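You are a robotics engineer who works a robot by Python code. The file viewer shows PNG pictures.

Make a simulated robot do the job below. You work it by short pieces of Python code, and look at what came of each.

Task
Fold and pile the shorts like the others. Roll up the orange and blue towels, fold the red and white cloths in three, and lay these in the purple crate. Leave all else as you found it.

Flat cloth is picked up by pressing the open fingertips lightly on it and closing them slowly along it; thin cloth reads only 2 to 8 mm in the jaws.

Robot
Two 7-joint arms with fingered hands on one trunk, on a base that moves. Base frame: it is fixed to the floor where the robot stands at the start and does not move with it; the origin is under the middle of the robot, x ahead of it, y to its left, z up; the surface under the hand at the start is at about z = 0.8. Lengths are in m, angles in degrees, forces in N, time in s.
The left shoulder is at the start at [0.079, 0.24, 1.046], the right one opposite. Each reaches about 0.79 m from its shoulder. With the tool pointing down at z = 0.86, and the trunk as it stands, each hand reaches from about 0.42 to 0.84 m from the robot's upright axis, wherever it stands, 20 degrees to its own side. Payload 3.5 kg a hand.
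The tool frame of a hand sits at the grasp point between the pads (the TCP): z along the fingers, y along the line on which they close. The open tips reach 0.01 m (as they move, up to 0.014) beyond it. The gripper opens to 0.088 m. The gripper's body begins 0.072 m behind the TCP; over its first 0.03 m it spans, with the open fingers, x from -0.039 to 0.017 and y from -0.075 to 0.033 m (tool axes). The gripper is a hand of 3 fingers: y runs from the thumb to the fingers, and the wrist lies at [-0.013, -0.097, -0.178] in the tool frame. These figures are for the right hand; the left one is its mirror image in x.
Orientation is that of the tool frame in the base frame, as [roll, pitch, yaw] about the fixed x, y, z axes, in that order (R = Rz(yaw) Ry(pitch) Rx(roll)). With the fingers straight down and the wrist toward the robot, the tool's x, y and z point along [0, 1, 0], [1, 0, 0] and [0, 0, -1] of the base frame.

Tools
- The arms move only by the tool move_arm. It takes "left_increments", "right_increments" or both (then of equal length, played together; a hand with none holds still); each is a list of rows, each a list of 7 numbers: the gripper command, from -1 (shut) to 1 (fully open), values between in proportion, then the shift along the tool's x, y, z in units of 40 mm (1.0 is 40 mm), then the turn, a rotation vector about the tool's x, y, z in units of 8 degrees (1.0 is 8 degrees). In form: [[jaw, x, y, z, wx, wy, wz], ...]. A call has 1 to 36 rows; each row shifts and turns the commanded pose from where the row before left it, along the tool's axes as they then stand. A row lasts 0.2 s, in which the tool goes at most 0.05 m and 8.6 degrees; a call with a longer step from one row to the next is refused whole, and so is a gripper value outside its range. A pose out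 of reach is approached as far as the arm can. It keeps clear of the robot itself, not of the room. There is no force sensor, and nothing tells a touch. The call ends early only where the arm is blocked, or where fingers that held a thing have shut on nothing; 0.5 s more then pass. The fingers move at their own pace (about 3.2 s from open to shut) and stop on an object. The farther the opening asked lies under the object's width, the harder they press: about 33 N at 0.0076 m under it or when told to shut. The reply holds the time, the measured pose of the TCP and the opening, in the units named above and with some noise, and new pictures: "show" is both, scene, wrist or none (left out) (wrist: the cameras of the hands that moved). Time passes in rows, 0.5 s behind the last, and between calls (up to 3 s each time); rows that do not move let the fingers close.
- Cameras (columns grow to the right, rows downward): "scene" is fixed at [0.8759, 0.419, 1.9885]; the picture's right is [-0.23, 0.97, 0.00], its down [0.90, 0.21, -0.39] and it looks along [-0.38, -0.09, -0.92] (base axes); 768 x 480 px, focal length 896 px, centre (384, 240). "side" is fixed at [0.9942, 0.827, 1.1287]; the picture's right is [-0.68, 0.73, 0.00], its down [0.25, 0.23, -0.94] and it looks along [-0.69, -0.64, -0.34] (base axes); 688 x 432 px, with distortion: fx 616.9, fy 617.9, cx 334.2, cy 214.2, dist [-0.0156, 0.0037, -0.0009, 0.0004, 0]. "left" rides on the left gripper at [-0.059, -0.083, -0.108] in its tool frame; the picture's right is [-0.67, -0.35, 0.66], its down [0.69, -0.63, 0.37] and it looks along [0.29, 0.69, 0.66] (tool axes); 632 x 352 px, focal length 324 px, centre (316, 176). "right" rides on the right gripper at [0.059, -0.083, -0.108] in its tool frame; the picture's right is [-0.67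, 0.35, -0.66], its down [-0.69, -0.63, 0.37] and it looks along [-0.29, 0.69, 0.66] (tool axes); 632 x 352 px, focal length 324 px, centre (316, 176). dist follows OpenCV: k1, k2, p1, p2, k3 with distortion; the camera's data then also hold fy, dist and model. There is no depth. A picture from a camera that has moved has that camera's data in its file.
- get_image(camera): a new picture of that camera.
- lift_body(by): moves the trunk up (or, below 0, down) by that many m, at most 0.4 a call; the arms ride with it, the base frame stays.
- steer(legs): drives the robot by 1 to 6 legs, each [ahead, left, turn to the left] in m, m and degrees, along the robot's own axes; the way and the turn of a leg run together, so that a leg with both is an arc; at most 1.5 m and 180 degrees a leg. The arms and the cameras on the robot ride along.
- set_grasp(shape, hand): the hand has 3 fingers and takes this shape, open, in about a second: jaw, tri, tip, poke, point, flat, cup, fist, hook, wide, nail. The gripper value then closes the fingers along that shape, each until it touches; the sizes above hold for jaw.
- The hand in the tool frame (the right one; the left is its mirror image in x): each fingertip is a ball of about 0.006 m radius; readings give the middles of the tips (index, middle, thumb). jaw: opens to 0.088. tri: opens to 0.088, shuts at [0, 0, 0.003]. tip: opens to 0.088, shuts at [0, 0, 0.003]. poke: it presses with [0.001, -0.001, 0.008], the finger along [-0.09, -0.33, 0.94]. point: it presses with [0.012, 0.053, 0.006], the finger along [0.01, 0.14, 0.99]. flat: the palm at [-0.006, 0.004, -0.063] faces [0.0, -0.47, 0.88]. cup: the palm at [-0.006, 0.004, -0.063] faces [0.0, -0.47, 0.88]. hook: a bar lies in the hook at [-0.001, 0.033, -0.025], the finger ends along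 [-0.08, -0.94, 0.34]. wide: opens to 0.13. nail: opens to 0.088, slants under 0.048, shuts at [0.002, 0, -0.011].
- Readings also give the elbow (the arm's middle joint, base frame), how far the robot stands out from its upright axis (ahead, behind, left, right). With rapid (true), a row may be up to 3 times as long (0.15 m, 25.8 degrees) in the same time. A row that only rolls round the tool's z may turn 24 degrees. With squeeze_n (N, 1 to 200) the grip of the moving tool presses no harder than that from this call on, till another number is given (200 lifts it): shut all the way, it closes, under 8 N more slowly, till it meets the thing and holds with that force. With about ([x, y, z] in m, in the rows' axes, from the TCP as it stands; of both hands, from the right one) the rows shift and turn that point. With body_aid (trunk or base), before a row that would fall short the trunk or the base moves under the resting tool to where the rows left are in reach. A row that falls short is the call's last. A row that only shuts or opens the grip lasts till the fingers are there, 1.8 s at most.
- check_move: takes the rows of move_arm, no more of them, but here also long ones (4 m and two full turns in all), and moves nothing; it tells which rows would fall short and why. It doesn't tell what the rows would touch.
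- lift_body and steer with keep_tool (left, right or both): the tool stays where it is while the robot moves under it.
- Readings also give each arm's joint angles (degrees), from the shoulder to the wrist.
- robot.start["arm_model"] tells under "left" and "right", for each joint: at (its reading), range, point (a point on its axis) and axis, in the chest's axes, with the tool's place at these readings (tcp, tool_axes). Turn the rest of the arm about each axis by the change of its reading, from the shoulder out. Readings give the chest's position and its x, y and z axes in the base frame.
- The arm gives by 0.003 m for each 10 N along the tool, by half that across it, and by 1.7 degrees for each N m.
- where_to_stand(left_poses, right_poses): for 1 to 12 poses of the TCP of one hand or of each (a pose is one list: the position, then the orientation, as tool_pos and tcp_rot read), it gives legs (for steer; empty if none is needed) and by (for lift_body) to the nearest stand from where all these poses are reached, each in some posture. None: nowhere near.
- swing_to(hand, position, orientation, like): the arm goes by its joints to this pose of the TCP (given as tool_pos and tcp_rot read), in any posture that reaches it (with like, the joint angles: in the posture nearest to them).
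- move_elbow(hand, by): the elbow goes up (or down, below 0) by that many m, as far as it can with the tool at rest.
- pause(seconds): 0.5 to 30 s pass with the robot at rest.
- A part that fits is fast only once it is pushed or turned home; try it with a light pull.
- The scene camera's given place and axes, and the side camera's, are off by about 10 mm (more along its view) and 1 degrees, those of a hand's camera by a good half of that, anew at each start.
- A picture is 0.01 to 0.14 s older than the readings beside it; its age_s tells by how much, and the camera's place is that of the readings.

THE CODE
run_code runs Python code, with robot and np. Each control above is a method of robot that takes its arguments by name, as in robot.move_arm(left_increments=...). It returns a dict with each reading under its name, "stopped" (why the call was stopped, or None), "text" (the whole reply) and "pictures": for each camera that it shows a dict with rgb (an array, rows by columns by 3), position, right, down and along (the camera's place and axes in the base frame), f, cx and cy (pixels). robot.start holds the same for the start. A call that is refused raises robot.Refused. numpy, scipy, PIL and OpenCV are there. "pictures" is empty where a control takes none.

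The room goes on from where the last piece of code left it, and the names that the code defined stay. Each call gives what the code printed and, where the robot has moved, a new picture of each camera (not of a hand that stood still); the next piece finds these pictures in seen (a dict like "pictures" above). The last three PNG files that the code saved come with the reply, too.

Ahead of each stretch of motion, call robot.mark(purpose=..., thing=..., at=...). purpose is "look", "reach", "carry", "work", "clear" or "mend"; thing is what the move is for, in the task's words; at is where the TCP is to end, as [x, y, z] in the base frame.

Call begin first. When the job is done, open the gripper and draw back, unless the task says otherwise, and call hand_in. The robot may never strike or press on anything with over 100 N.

Request:
begin()

```text
The code runs in /workdir/runs/start0.
clock: 0.0
left_tool_pos: [0.3335, 0.418, 1.0295]
left_tcp_rot: [-180.0, 0.0, 89.9]
left_width: 0.0877
left_shape: jaw
left_fingertips: [[-0.0051, 0.0479, 0.0023], [0.0087, 0.0501, 0.004], [-0.0002, -0.0492, 0.0013]]
left_joint angles: [-31.0, 79.4, 85.3, 131.6, 132.8, -108.2, 62.3]
left_elbow: [0.021, 0.536, 1.049]
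right_tool_pos: [0.3399, 0.0464, 1.0165]
right_tcp_rot: [-179.9, -0.1, 89.9]
right_width: 0.0877
right_shape: jaw
right_fingertips: [[0.005, 0.0488, 0.0016], [-0.0089, 0.0494, 0.0025], [0.0002, -0.0502, 0.0008]]
right_joint angles: [140.3, 35.7, -74.6, 126.0, -125.1, 114.4, -96.6]
right_elbow: [0.349, -0.228, 1.255]
trunk travel left (down, up): [-0.135, 0.319]
robot x, y, heading: [0.0005, -0.0007, -0.0]
stands out: [0.43, 0.24, 0.61, 0.3]
chest position: [0.0528, 0.0019, 1.0504]
chest axes: [[0.9636, -0.0005, -0.2673], [0.0, 1.0, -0.0018], [0.2673, 0.0017, 0.9636]]
at 0 s; pictures: scene, right, left, side
```

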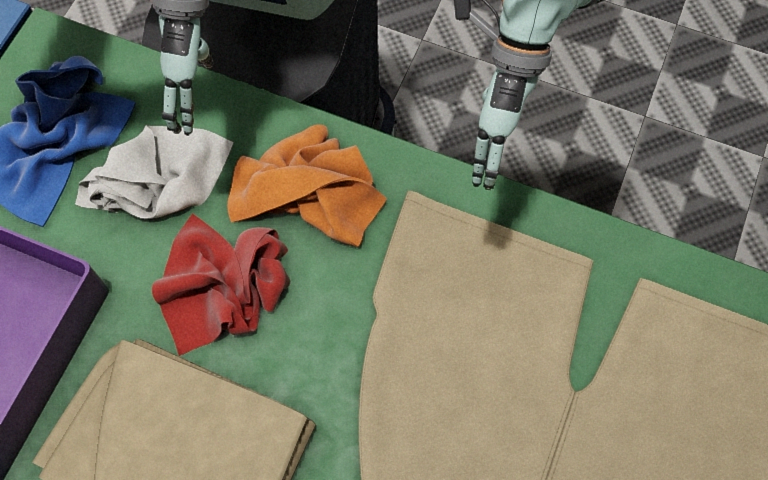

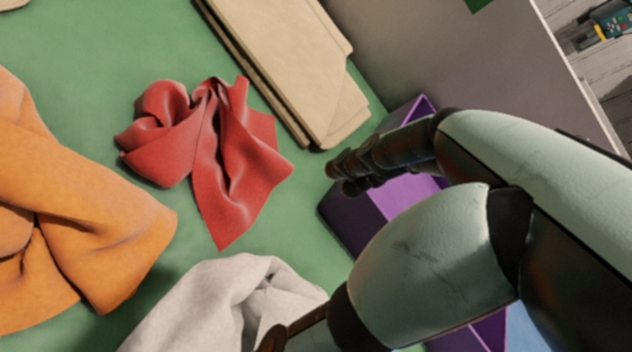

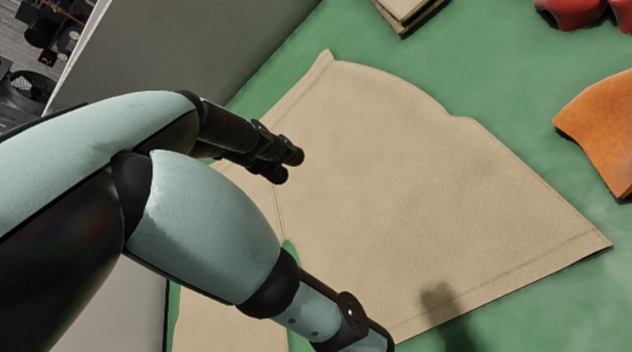

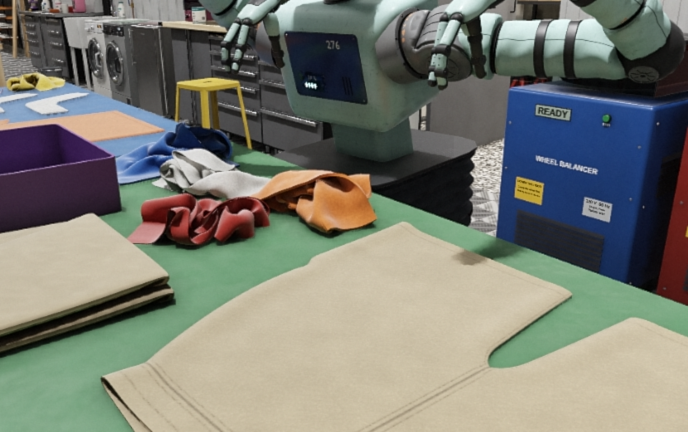

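```python
import numpy as np, cv2
from PIL import Image
print(robot.start.keys())
for k,v in robot.start.items():
    if k not in ('pictures','text','arm_model'): print(k,v)
print(robot.start['arm_model'])
for k,p in robot.start['pictures'].items():
    print(k,{a:(b if a!='rgb' else b.shape) for a,b in p.items()})
P0=robot.start['pictures']
def save(p,name,s=2):
    im=p['rgb'] if isinstance(p,dict) else p
    Image.fromarray(im).resize((int(im.shape[1]*s),int(im.shape[0]*s)),Image.LANCZOS).save(name)
save(P0['scene'],'a.png');save(P0['side'],'b.png');save(P0['right'],'c.png')
```

```text
dict_keys(['stopped', 'text', 'clock', 'left_tool_pos', 'left_tcp_rot', 'left_width', 'left_shape', 'left_fingertips', 'left_joint angles', 'left_elbow', 'right_tool_pos', 'right_tcp_rot', 'right_width', 'right_shape', 'right_fingertips', 'right_joint angles', 'right_elbow', 'trunk travel left (down, up)', 'robot x, y, heading', 'stands out', 'chest position', 'chest axes', 'pictures', 'arm_model'])
stopped None
clock 0.0
left_tool_pos [0.3335, 0.418, 1.0295]
left_tcp_rot [-180.0, 0.0, 89.9]
left_width 0.0877
left_shape jaw
left_fingertips [[-0.0051, 0.0479, 0.0023], [0.0087, 0.0501, 0.004], [-0.0002, -0.0492, 0.0013]]
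left_joint angles [-31.0, 79.4, 85.3, 131.6, 132.8, -108.2, 62.3]
left_elbow [0.021, 0.536, 1.049]
right_tool_pos [0.3399, 0.0464, 1.0165]
right_tcp_rot [-179.9, -0.1, 89.9]
right_width 0.0877
right_shape jaw
right_fingertips [[0.005, 0.0488, 0.0016], [-0.0089, 0.0494, 0.0025], [0.0002, -0.0502, 0.0008]]
right_joint angles [140.3, 35.7, -74.6, 126.0, -125.1, 114.4, -96.6]
right_elbow [0.349, -0.228, 1.255]
trunk travel left (down, up) [-0.135, 0.319]
robot x, y, heading [0.0005, -0.0007, -0.0]
stands out [0.43, 0.24, 0.61, 0.3]
chest position [0.0528, 0.0019, 1.0504]
chest axes [[0.9636, -0.0005, -0.2673], [0.0, 1.0, -0.0018], [0.2673, 0.0017, 0.9636]]
{'left': {'at': [-31.0, 79.38, 85.31, 131.62, 132.81, -108.24, 62.29], 'range': [[-66.0, 170.0], [-23.0, 147.0], [-147.0, 147.0], [2.0, 144.0], [-164.0, 164.0], [-164.0, 164.0], [-172.0, 172.0]], 'point': [[0.0369, 0.1712, 0.0009], [0.0266, 0.2377, 0.0037], [0.0048, 0.3247, -0.0071], [-0.0308, 0.5345, -0.0086], [0.0243, 0.5171, 0.068], [0.1312, 0.4265, 0.2027], [0.1749, 0.4266, 0.1694]], 'axis': [[0.0012, -0.9548, -0.2971], [0.8584, 0.1534, -0.4894], [0.2404, -0.9633, 0.1197], [0.8186, 0.1349, -0.5584], [-0.5497, 0.4662, -0.6932], [-0.8626, -0.4016, -0.3077], [-0.7951, -0.0024, 0.6065]], 'slides': [False, False, False, False, False, False, False], 'tcp': [0.2725, 0.4143, 0.0576], 'tool_axes': [[-0.0001, 1.0, 0.0038], [0.9629, -0.0009, 0.27], [0.27, 0.0037, -0.9629]]}, 'right': {'at': [140.35, 35.71, -74.64, 125.99, -125.09, 114.43, -96.63], 'range': [[-66.0, 170.0], [-23.0, 147.0], [-147.0, 147.0], [2.0, 144.0], [-164.0, 164.0], [-164.0, 164.0], [-172.0, 172.0]], 'point': [[0.037, -0.1748, 0.0003], [0.0497, -0.2319, 0.0339], [0.1041, -0.2399, 0.1056], [0.231, -0.2299, 0.2761], [0.2118, -0.1369, 0.2627], [0.1415, 0.0294, 0.1908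], [0.1851, 0.0296, 0.1573]], 'axis': [[-0.0003, -0.9558, 0.2939], [0.7716, -0.1872, -0.6079], [0.603, -0.0887, 0.7928], [-0.7977, -0.0787, 0.598], [-0.3619, 0.8556, -0.3702], [-0.1258, 0.1045, -0.9865], [0.794, 0.0027, -0.608]], 'slides': [False, False, False, False, False, False, False], 'tcp': [0.2825, 0.0428, 0.0455], 'tool_axes': [[0.0002, 1.0, 0.0046], [0.9634, -0.0014, 0.2682], [0.2682, 0.0044, -0.9634]]}}
scene {'position': array([0.8759, 0.419 , 1.9885]), 'right': array([-0.2316,  0.9728,  0.    ]), 'down': array([ 0.8962,  0.2134, -0.389 ]), 'along': array([-0.3784, -0.0901, -0.9212]), 'f': 895.7, 'cx': 384.0, 'cy': 240.0, 'age_s': 0.036, 'rgb': (480, 768, 3)}
right {'position': array([0.2569, 0.1063, 1.1254]), 'right': array([ 0.349 , -0.6707,  0.6546]), 'down': array([-0.6311, -0.6845, -0.3649]), 'along': array([ 0.6928, -0.2858, -0.6621]), 'f': 323.8, 'cx': 316.0, 'cy': 176.0, 'age_s': 0.019, 'rgb': (352, 632, 3)}
left {'position': array([0.2499, 0.3594, 1.1376]), 'right': array([-0.3491, -0.6699, -0.6553]), 'down': array([-0.6289,  0.6859, -0.3661]), 'along': array([ 0.6947,  0.2843, -0.6607]), 'f': 323.8, 'cx': 316.0, 'cy': 176.0, 'age_s': 0.026, 'rgb': (352, 632, 3)}
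side {'position': array([0.9942, 0.827 , 1.1287]), 'right': array([-0.6837,  0.7298,  0.    ]), 'down': array([ 0.2487,  0.233 , -0.9401]), 'along': array([-0.6861, -0.6428, -0.3408]), 'f': 616.9, 'cx': 334.2, 'cy': 214.2, 'fy': 617.9, 'dist': array([-0.0156,  0.0037, -0.0009,  0.0004,  0.    ]), 'model': 'radial', 'age_s': 0.027, 'rgb': (432, 688, 3)}
at 0 s; pictures: a.png, b.png, c.png
```

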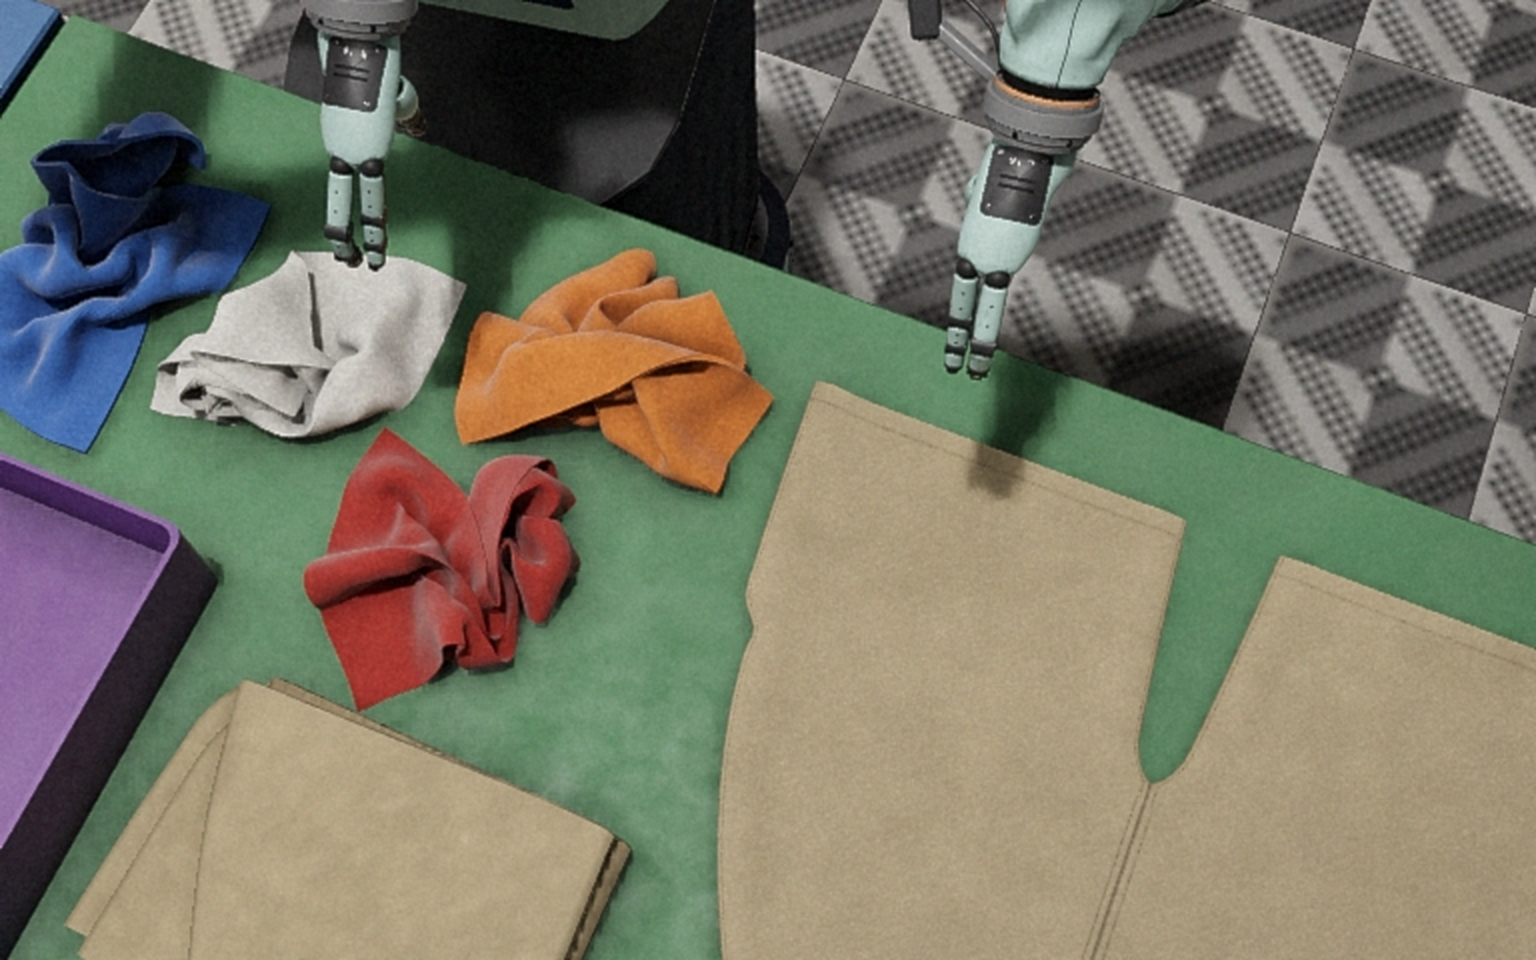

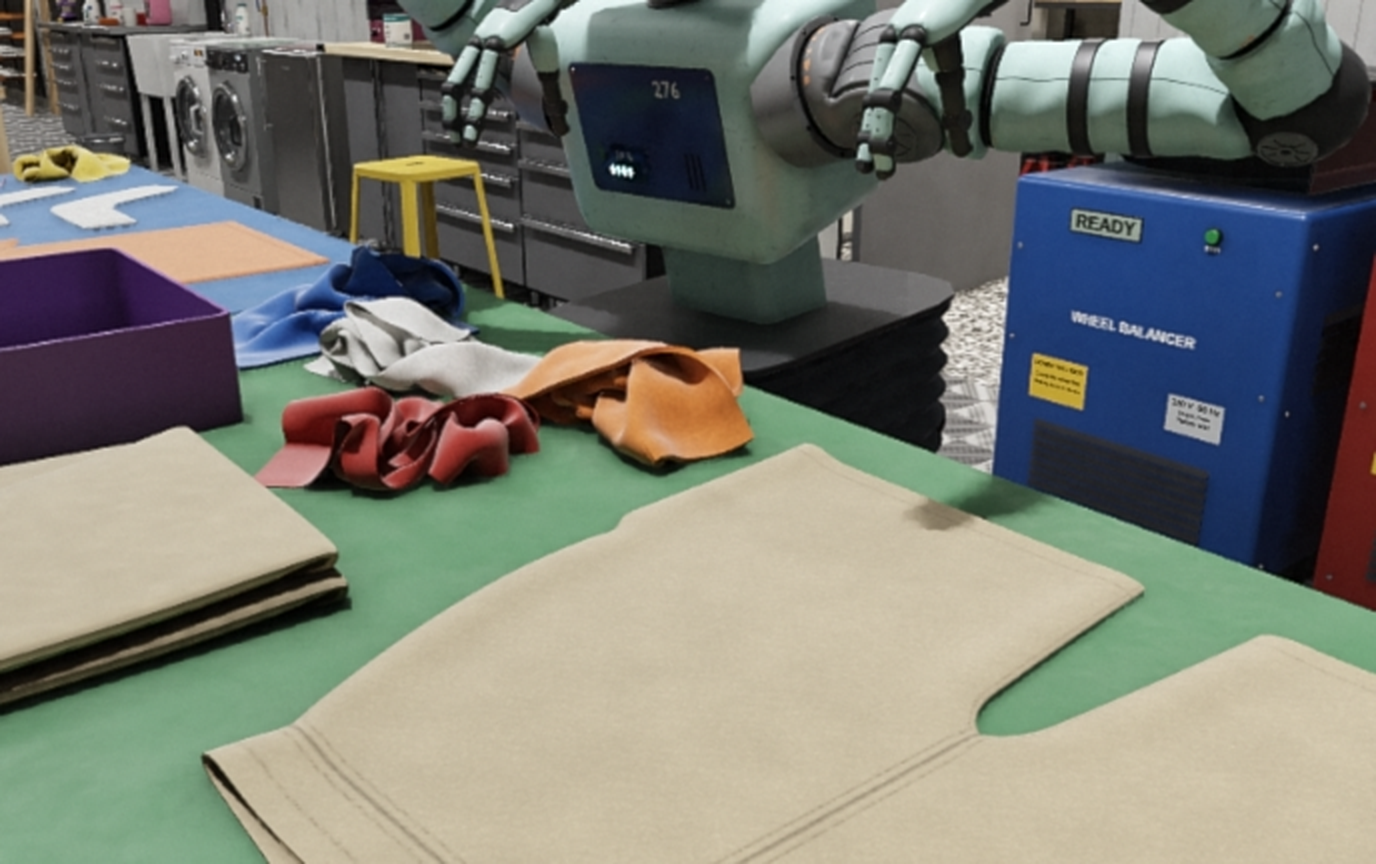

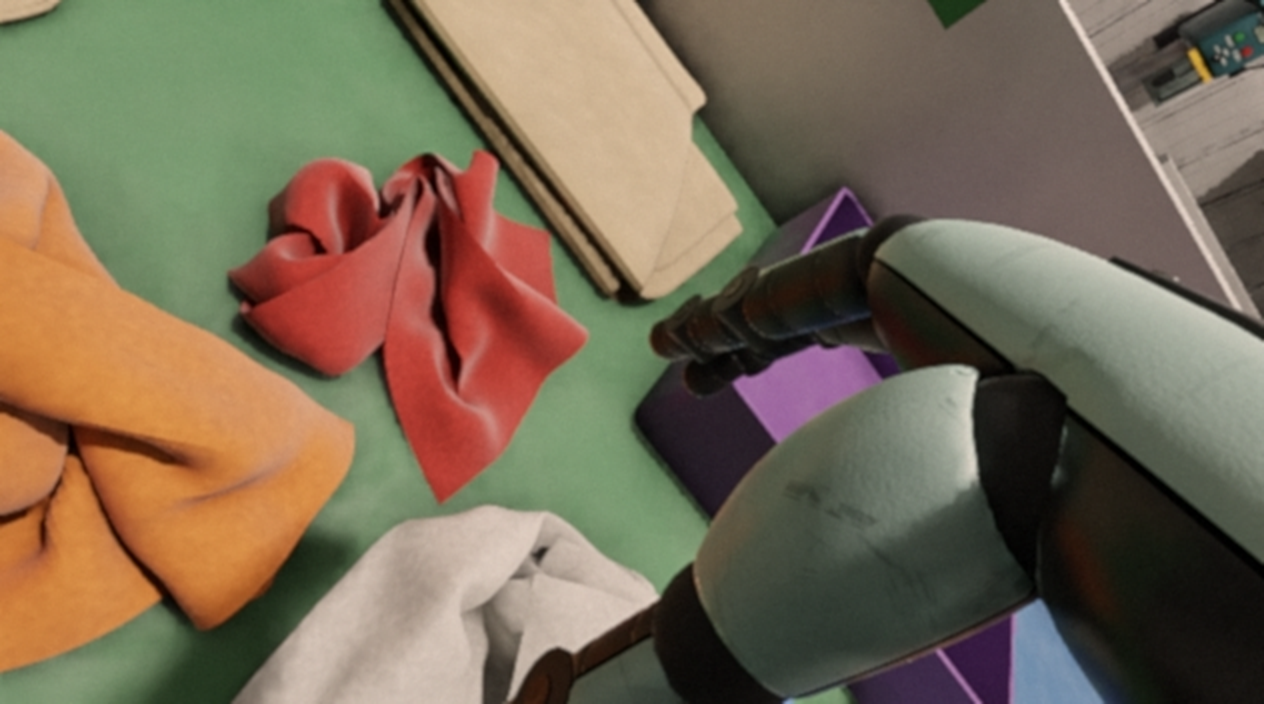

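```python
from scipy.spatial.transform import Rotation as Rot
from PIL import ImageDraw
def proj(p,X):
    X=np.asarray(X,float); d=X-p['position']
    x=d@p['right']; y=d@p['down']; z=d@p['along']
    z=np.where(z<1e-3,np.nan,z)
    x=x/z;y=y/z
    if 'dist' in p and p['dist'] is not None:
        k1,k2,p1,p2,k3=p['dist']; r2=x*x+y*y; c=1+k1*r2+k2*r2*r2+k3*r2**3
        x,y=x*c+2*p1*x*y+p2*(r2+2*x*x), y*c+p1*(r2+2*y*y)+2*p2*x*y
    return np.stack([p['f']*x+p['cx'],p.get('fy',p['f'])*y+p['cy']],-1)
def ray(p,u,v):
    x=(u-p['cx'])/p['f']; y=(v-p['cy'])/p.get('fy',p['f'])
    if 'dist' in p and p['dist'] is not None:
        x,y=cv2.undistortPoints(np.array([[[x,y]]],float),np.eye(3),np.array(p['dist']))[0,0]
    d=x*p['right']+y*p['down']+p['along']; return d/np.linalg.norm(d)
def hit(p,u,v,z=0.8):
    d=ray(p,u,v); return p['position']+d*(z-p['position'][2])/d[2]
def tri(obs):
    A=np.zeros((3,3));b=np.zeros(3)
    for p,u,v in obs:
        d=ray(p,u,v);M=np.eye(3)-np.outer(d,d);A+=M;b+=M@p['position']
    X=np.linalg.solve(A,b)
    return X,[np.round(proj(p,X)-[u,v],1) for p,u,v in obs]
def ortho(p,name=None,xr=(0.2,1.1),yr=(-0.4,1.0),z=0.8,s=1000,grid=0.05,marks=()):
    # up = +x, left = +y
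    xs=np.arange(xr[1],xr[0],-1/s); ys=np.arange(yr[1],yr[0],-1/s)
    Y,X=np.meshgrid(ys,xs); W=np.stack([X,Y,np.full_like(X,z)],-1)
    uv=np.nan_to_num(proj(p,W),nan=-100).astype(np.float32)
    im=cv2.remap(p['rgb'],uv[...,0],uv[...,1],cv2.INTER_CUBIC)
    raw=im.copy()
    I=Image.fromarray(im); D=ImageDraw.Draw(I,'RGBA')
    if grid:
        for x in np.arange(np.ceil(xr[0]/grid-1e-6)*grid,xr[1],grid):
            r=(xr[1]-x)*s; D.line([(0,r),(I.size[0],r)],fill=(255,255,255,60)); D.text((2,r-11),'%.2f'%x,fill=(255,255,0,255))
        for y in np.arange(np.ceil(yr[0]/grid-1e-6)*grid,yr[1],grid):
            c=(yr[1]-y)*s; D.line([(c,0),(c,I.size[1])],fill=(255,255,255,60)); D.text((c+2,2),'%.2f'%y,fill=(255,255,0,255))
    for m in marks:
        c=(yr[1]-m[1])*s; r=(xr[1]-m[0])*s; D.ellipse([c-3,r-3,c+3,r+3],outline=(0,255,255,255))
    if name: I.save(name)
    return I
ortho(P0['scene'],'a.png');ortho(P0['side'],'b.png');ortho(P0['left'],'c.png')
```

```text
at 0 s; pictures: a.png, b.png, c.png
```

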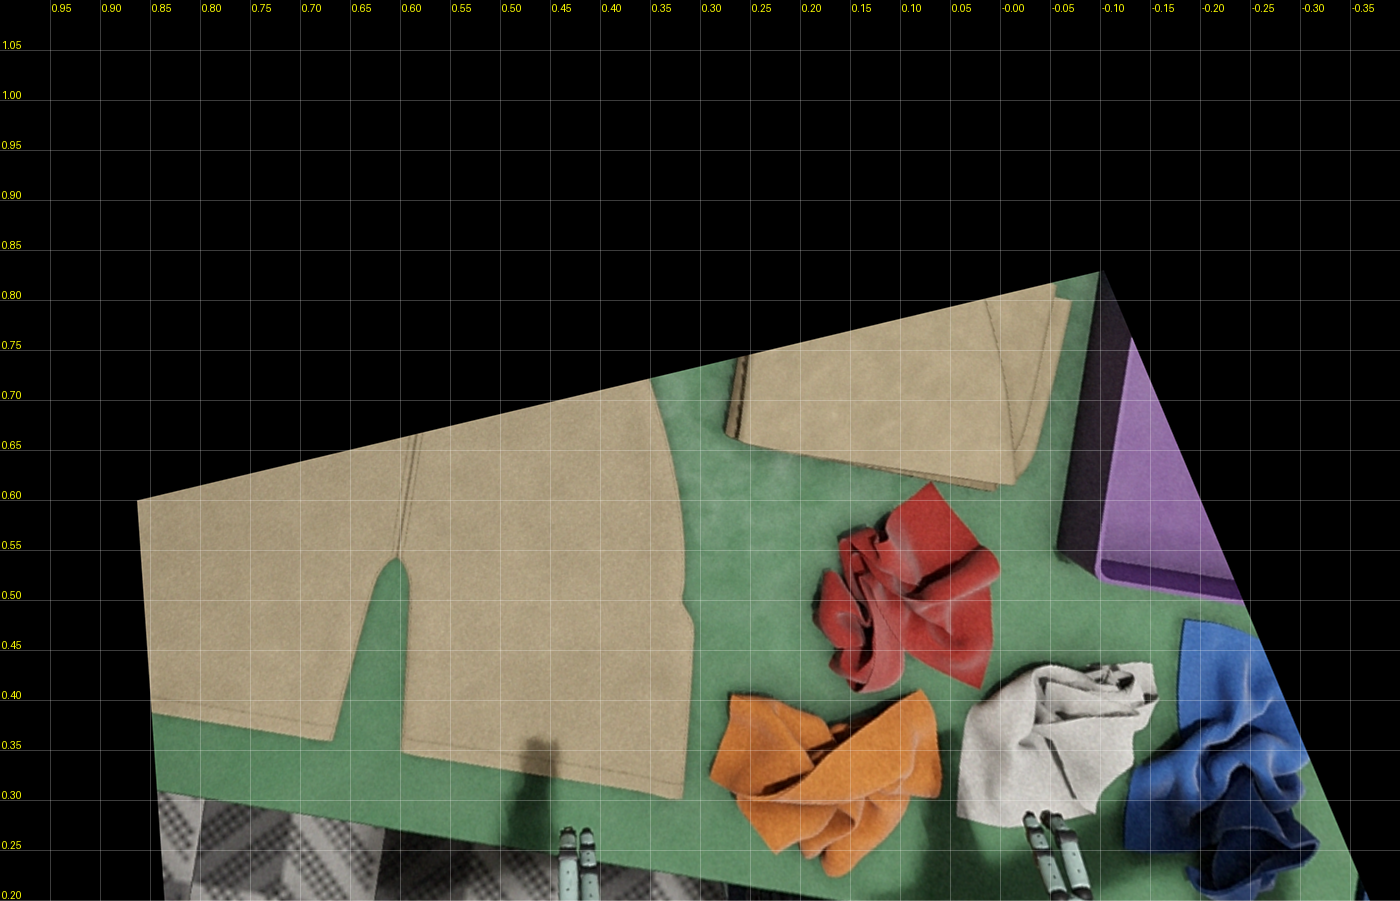

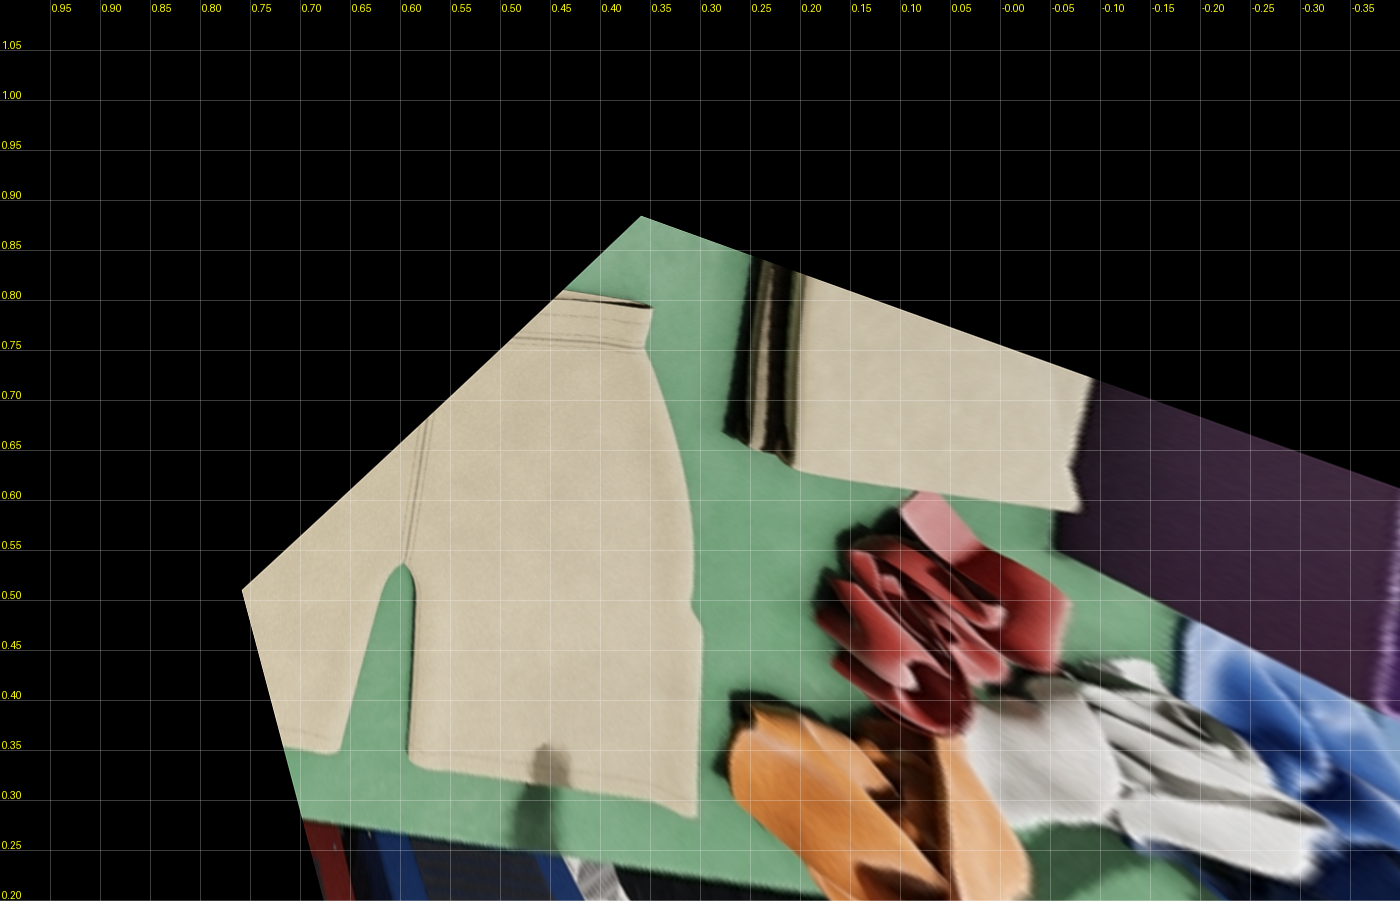

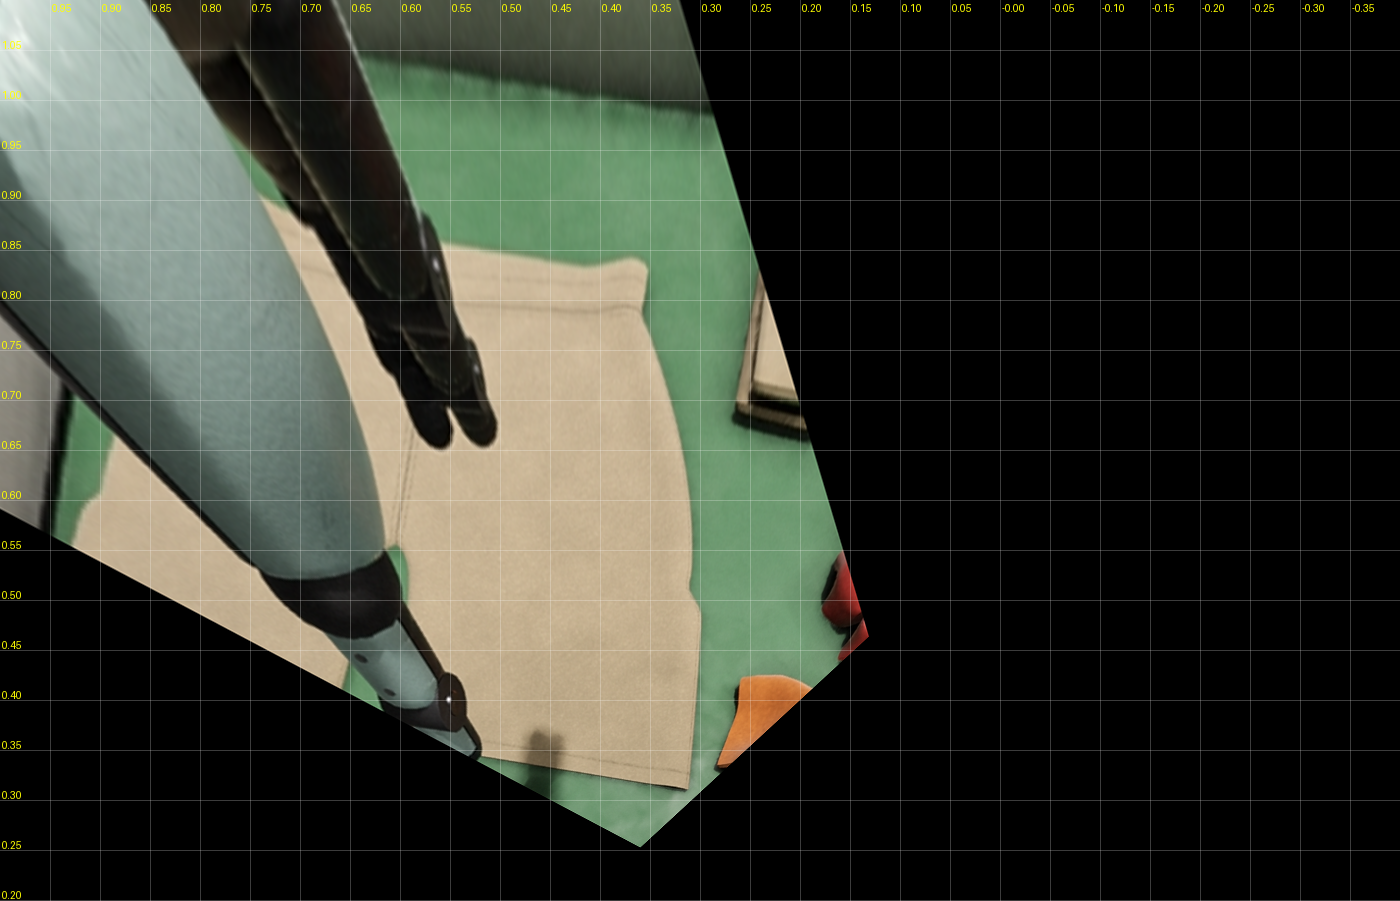

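```python
def avg(cam,n=8):
    ps=[]
    for i in range(n):
        r=robot.get_image(camera=cam); p=r['pictures'][cam]; ps.append(p['rgb'].astype(float))
    q=dict(p); q['rgb']=np.clip(np.mean(ps,0),0,255).astype(np.uint8); return q
S0=avg('scene');D0=avg('side');R0=avg('right');L0=avg('left')
def crop(p,box,name,s=4,gamma=1.0):
    im=p['rgb'][box[1]:box[3],box[0]:box[2]]
    if gamma!=1: im=(255*(im/255.)**gamma).astype(np.uint8)
    Image.fromarray(im).resize((int(im.shape[1]*s),int(im.shape[0]*s)),Image.LANCZOS).save(name)
crop(S0,(10,320,340,480),'a.png',4.5);crop(R0,(170,0,450,200),'b.png',5);crop(D0,(0,190,220,380),'c.png',5,0.7)
```

```text
at 0 s; pictures: a.png, b.png, c.png
```

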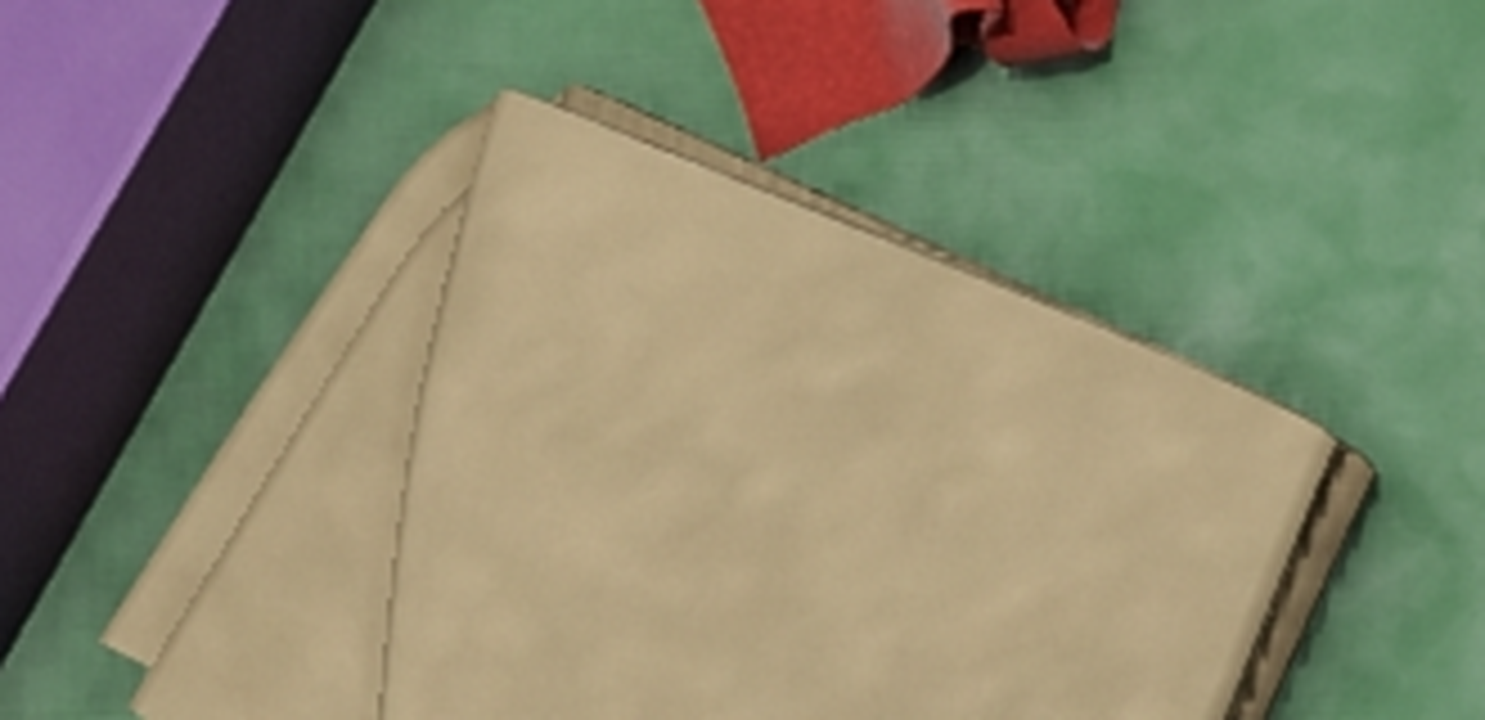

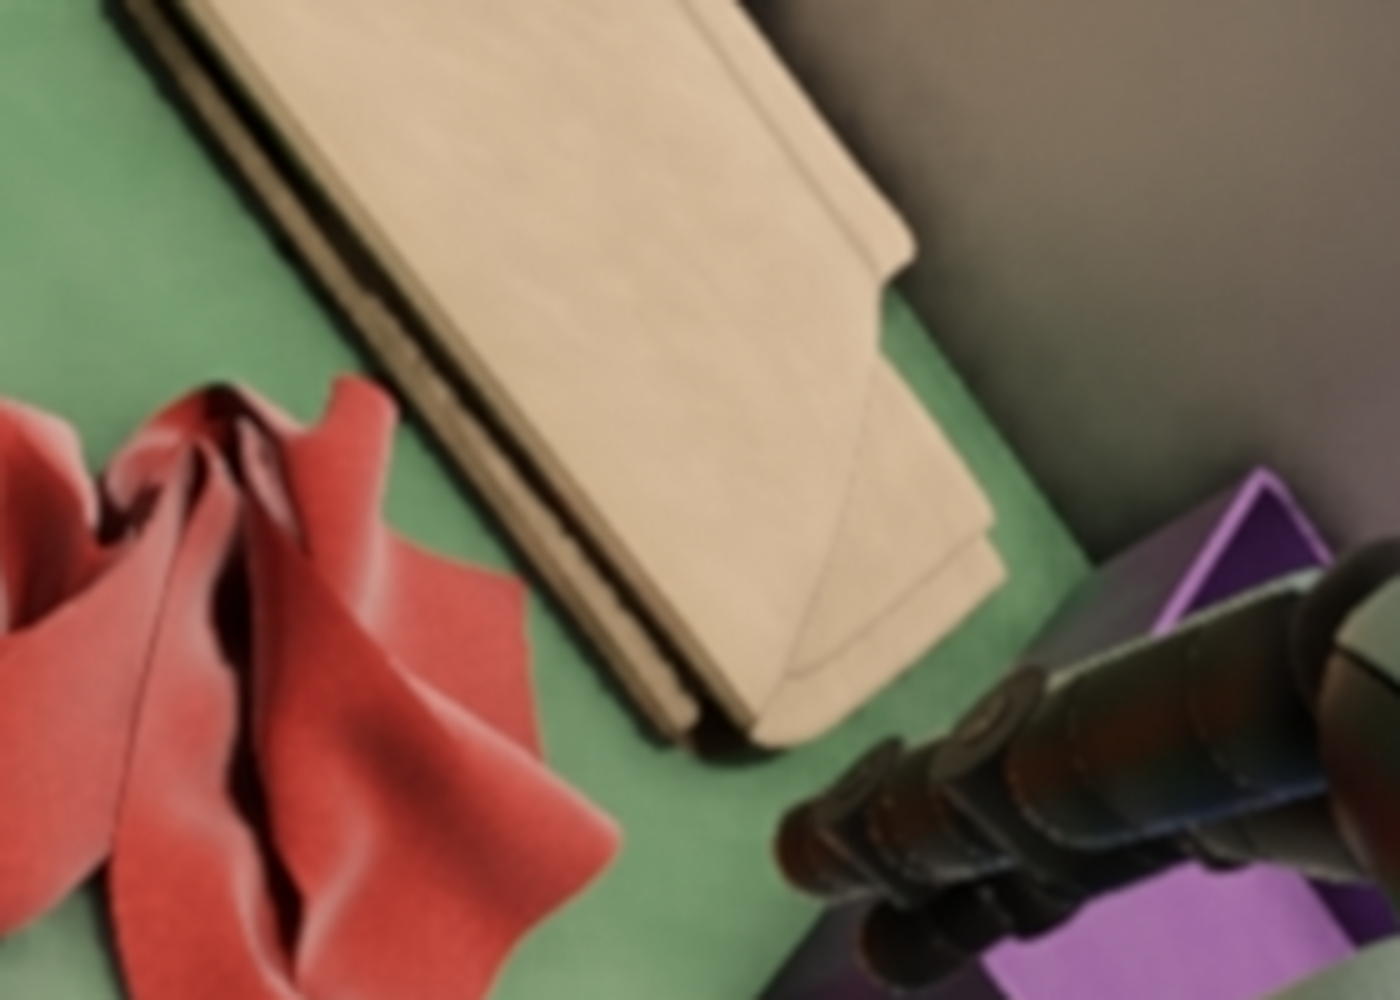

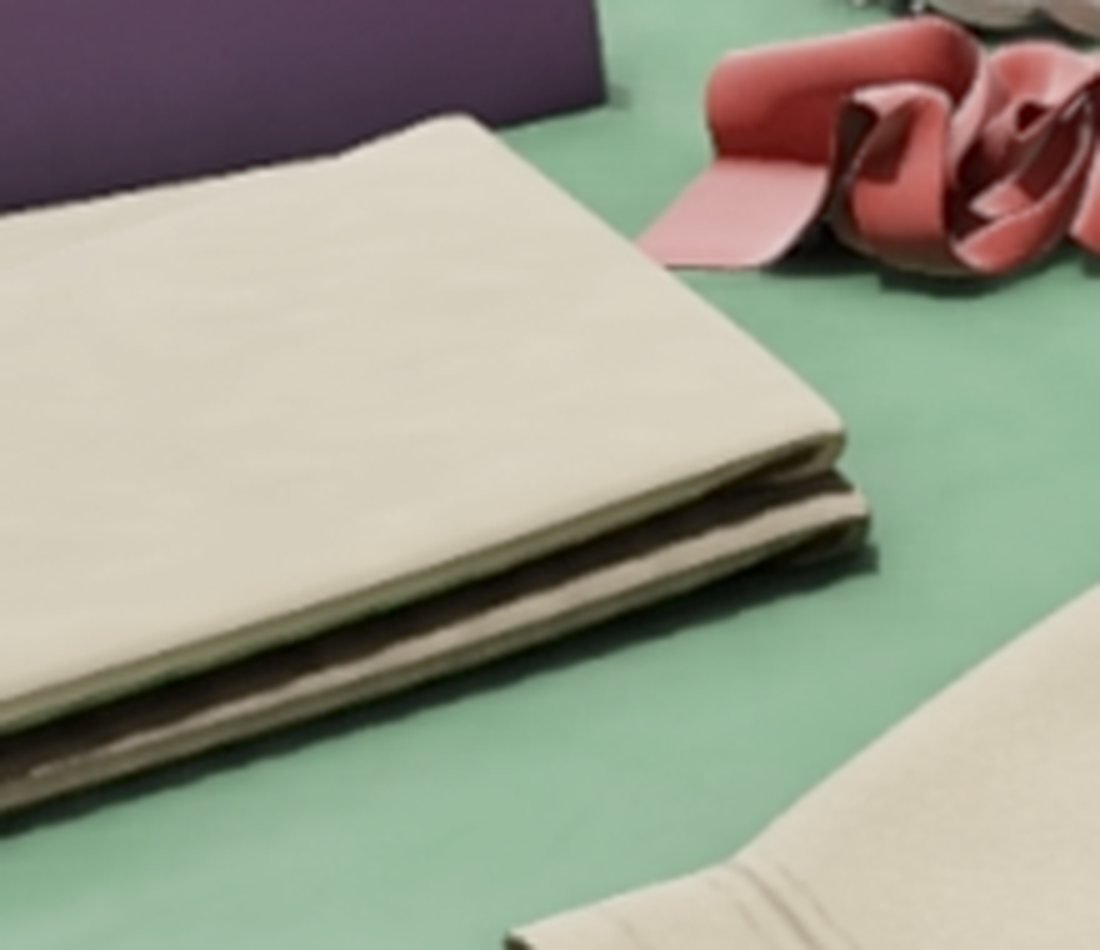

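```python
ortho(R0,'a.png',xr=(0.2,1.1),yr=(-0.7,0.5),z=0.825,s=1100);save(L0,'b.png',2.4);save(D0,'c.png',2.2)
```

```text
at 0 s; pictures: a.png, b.png, c.png
```

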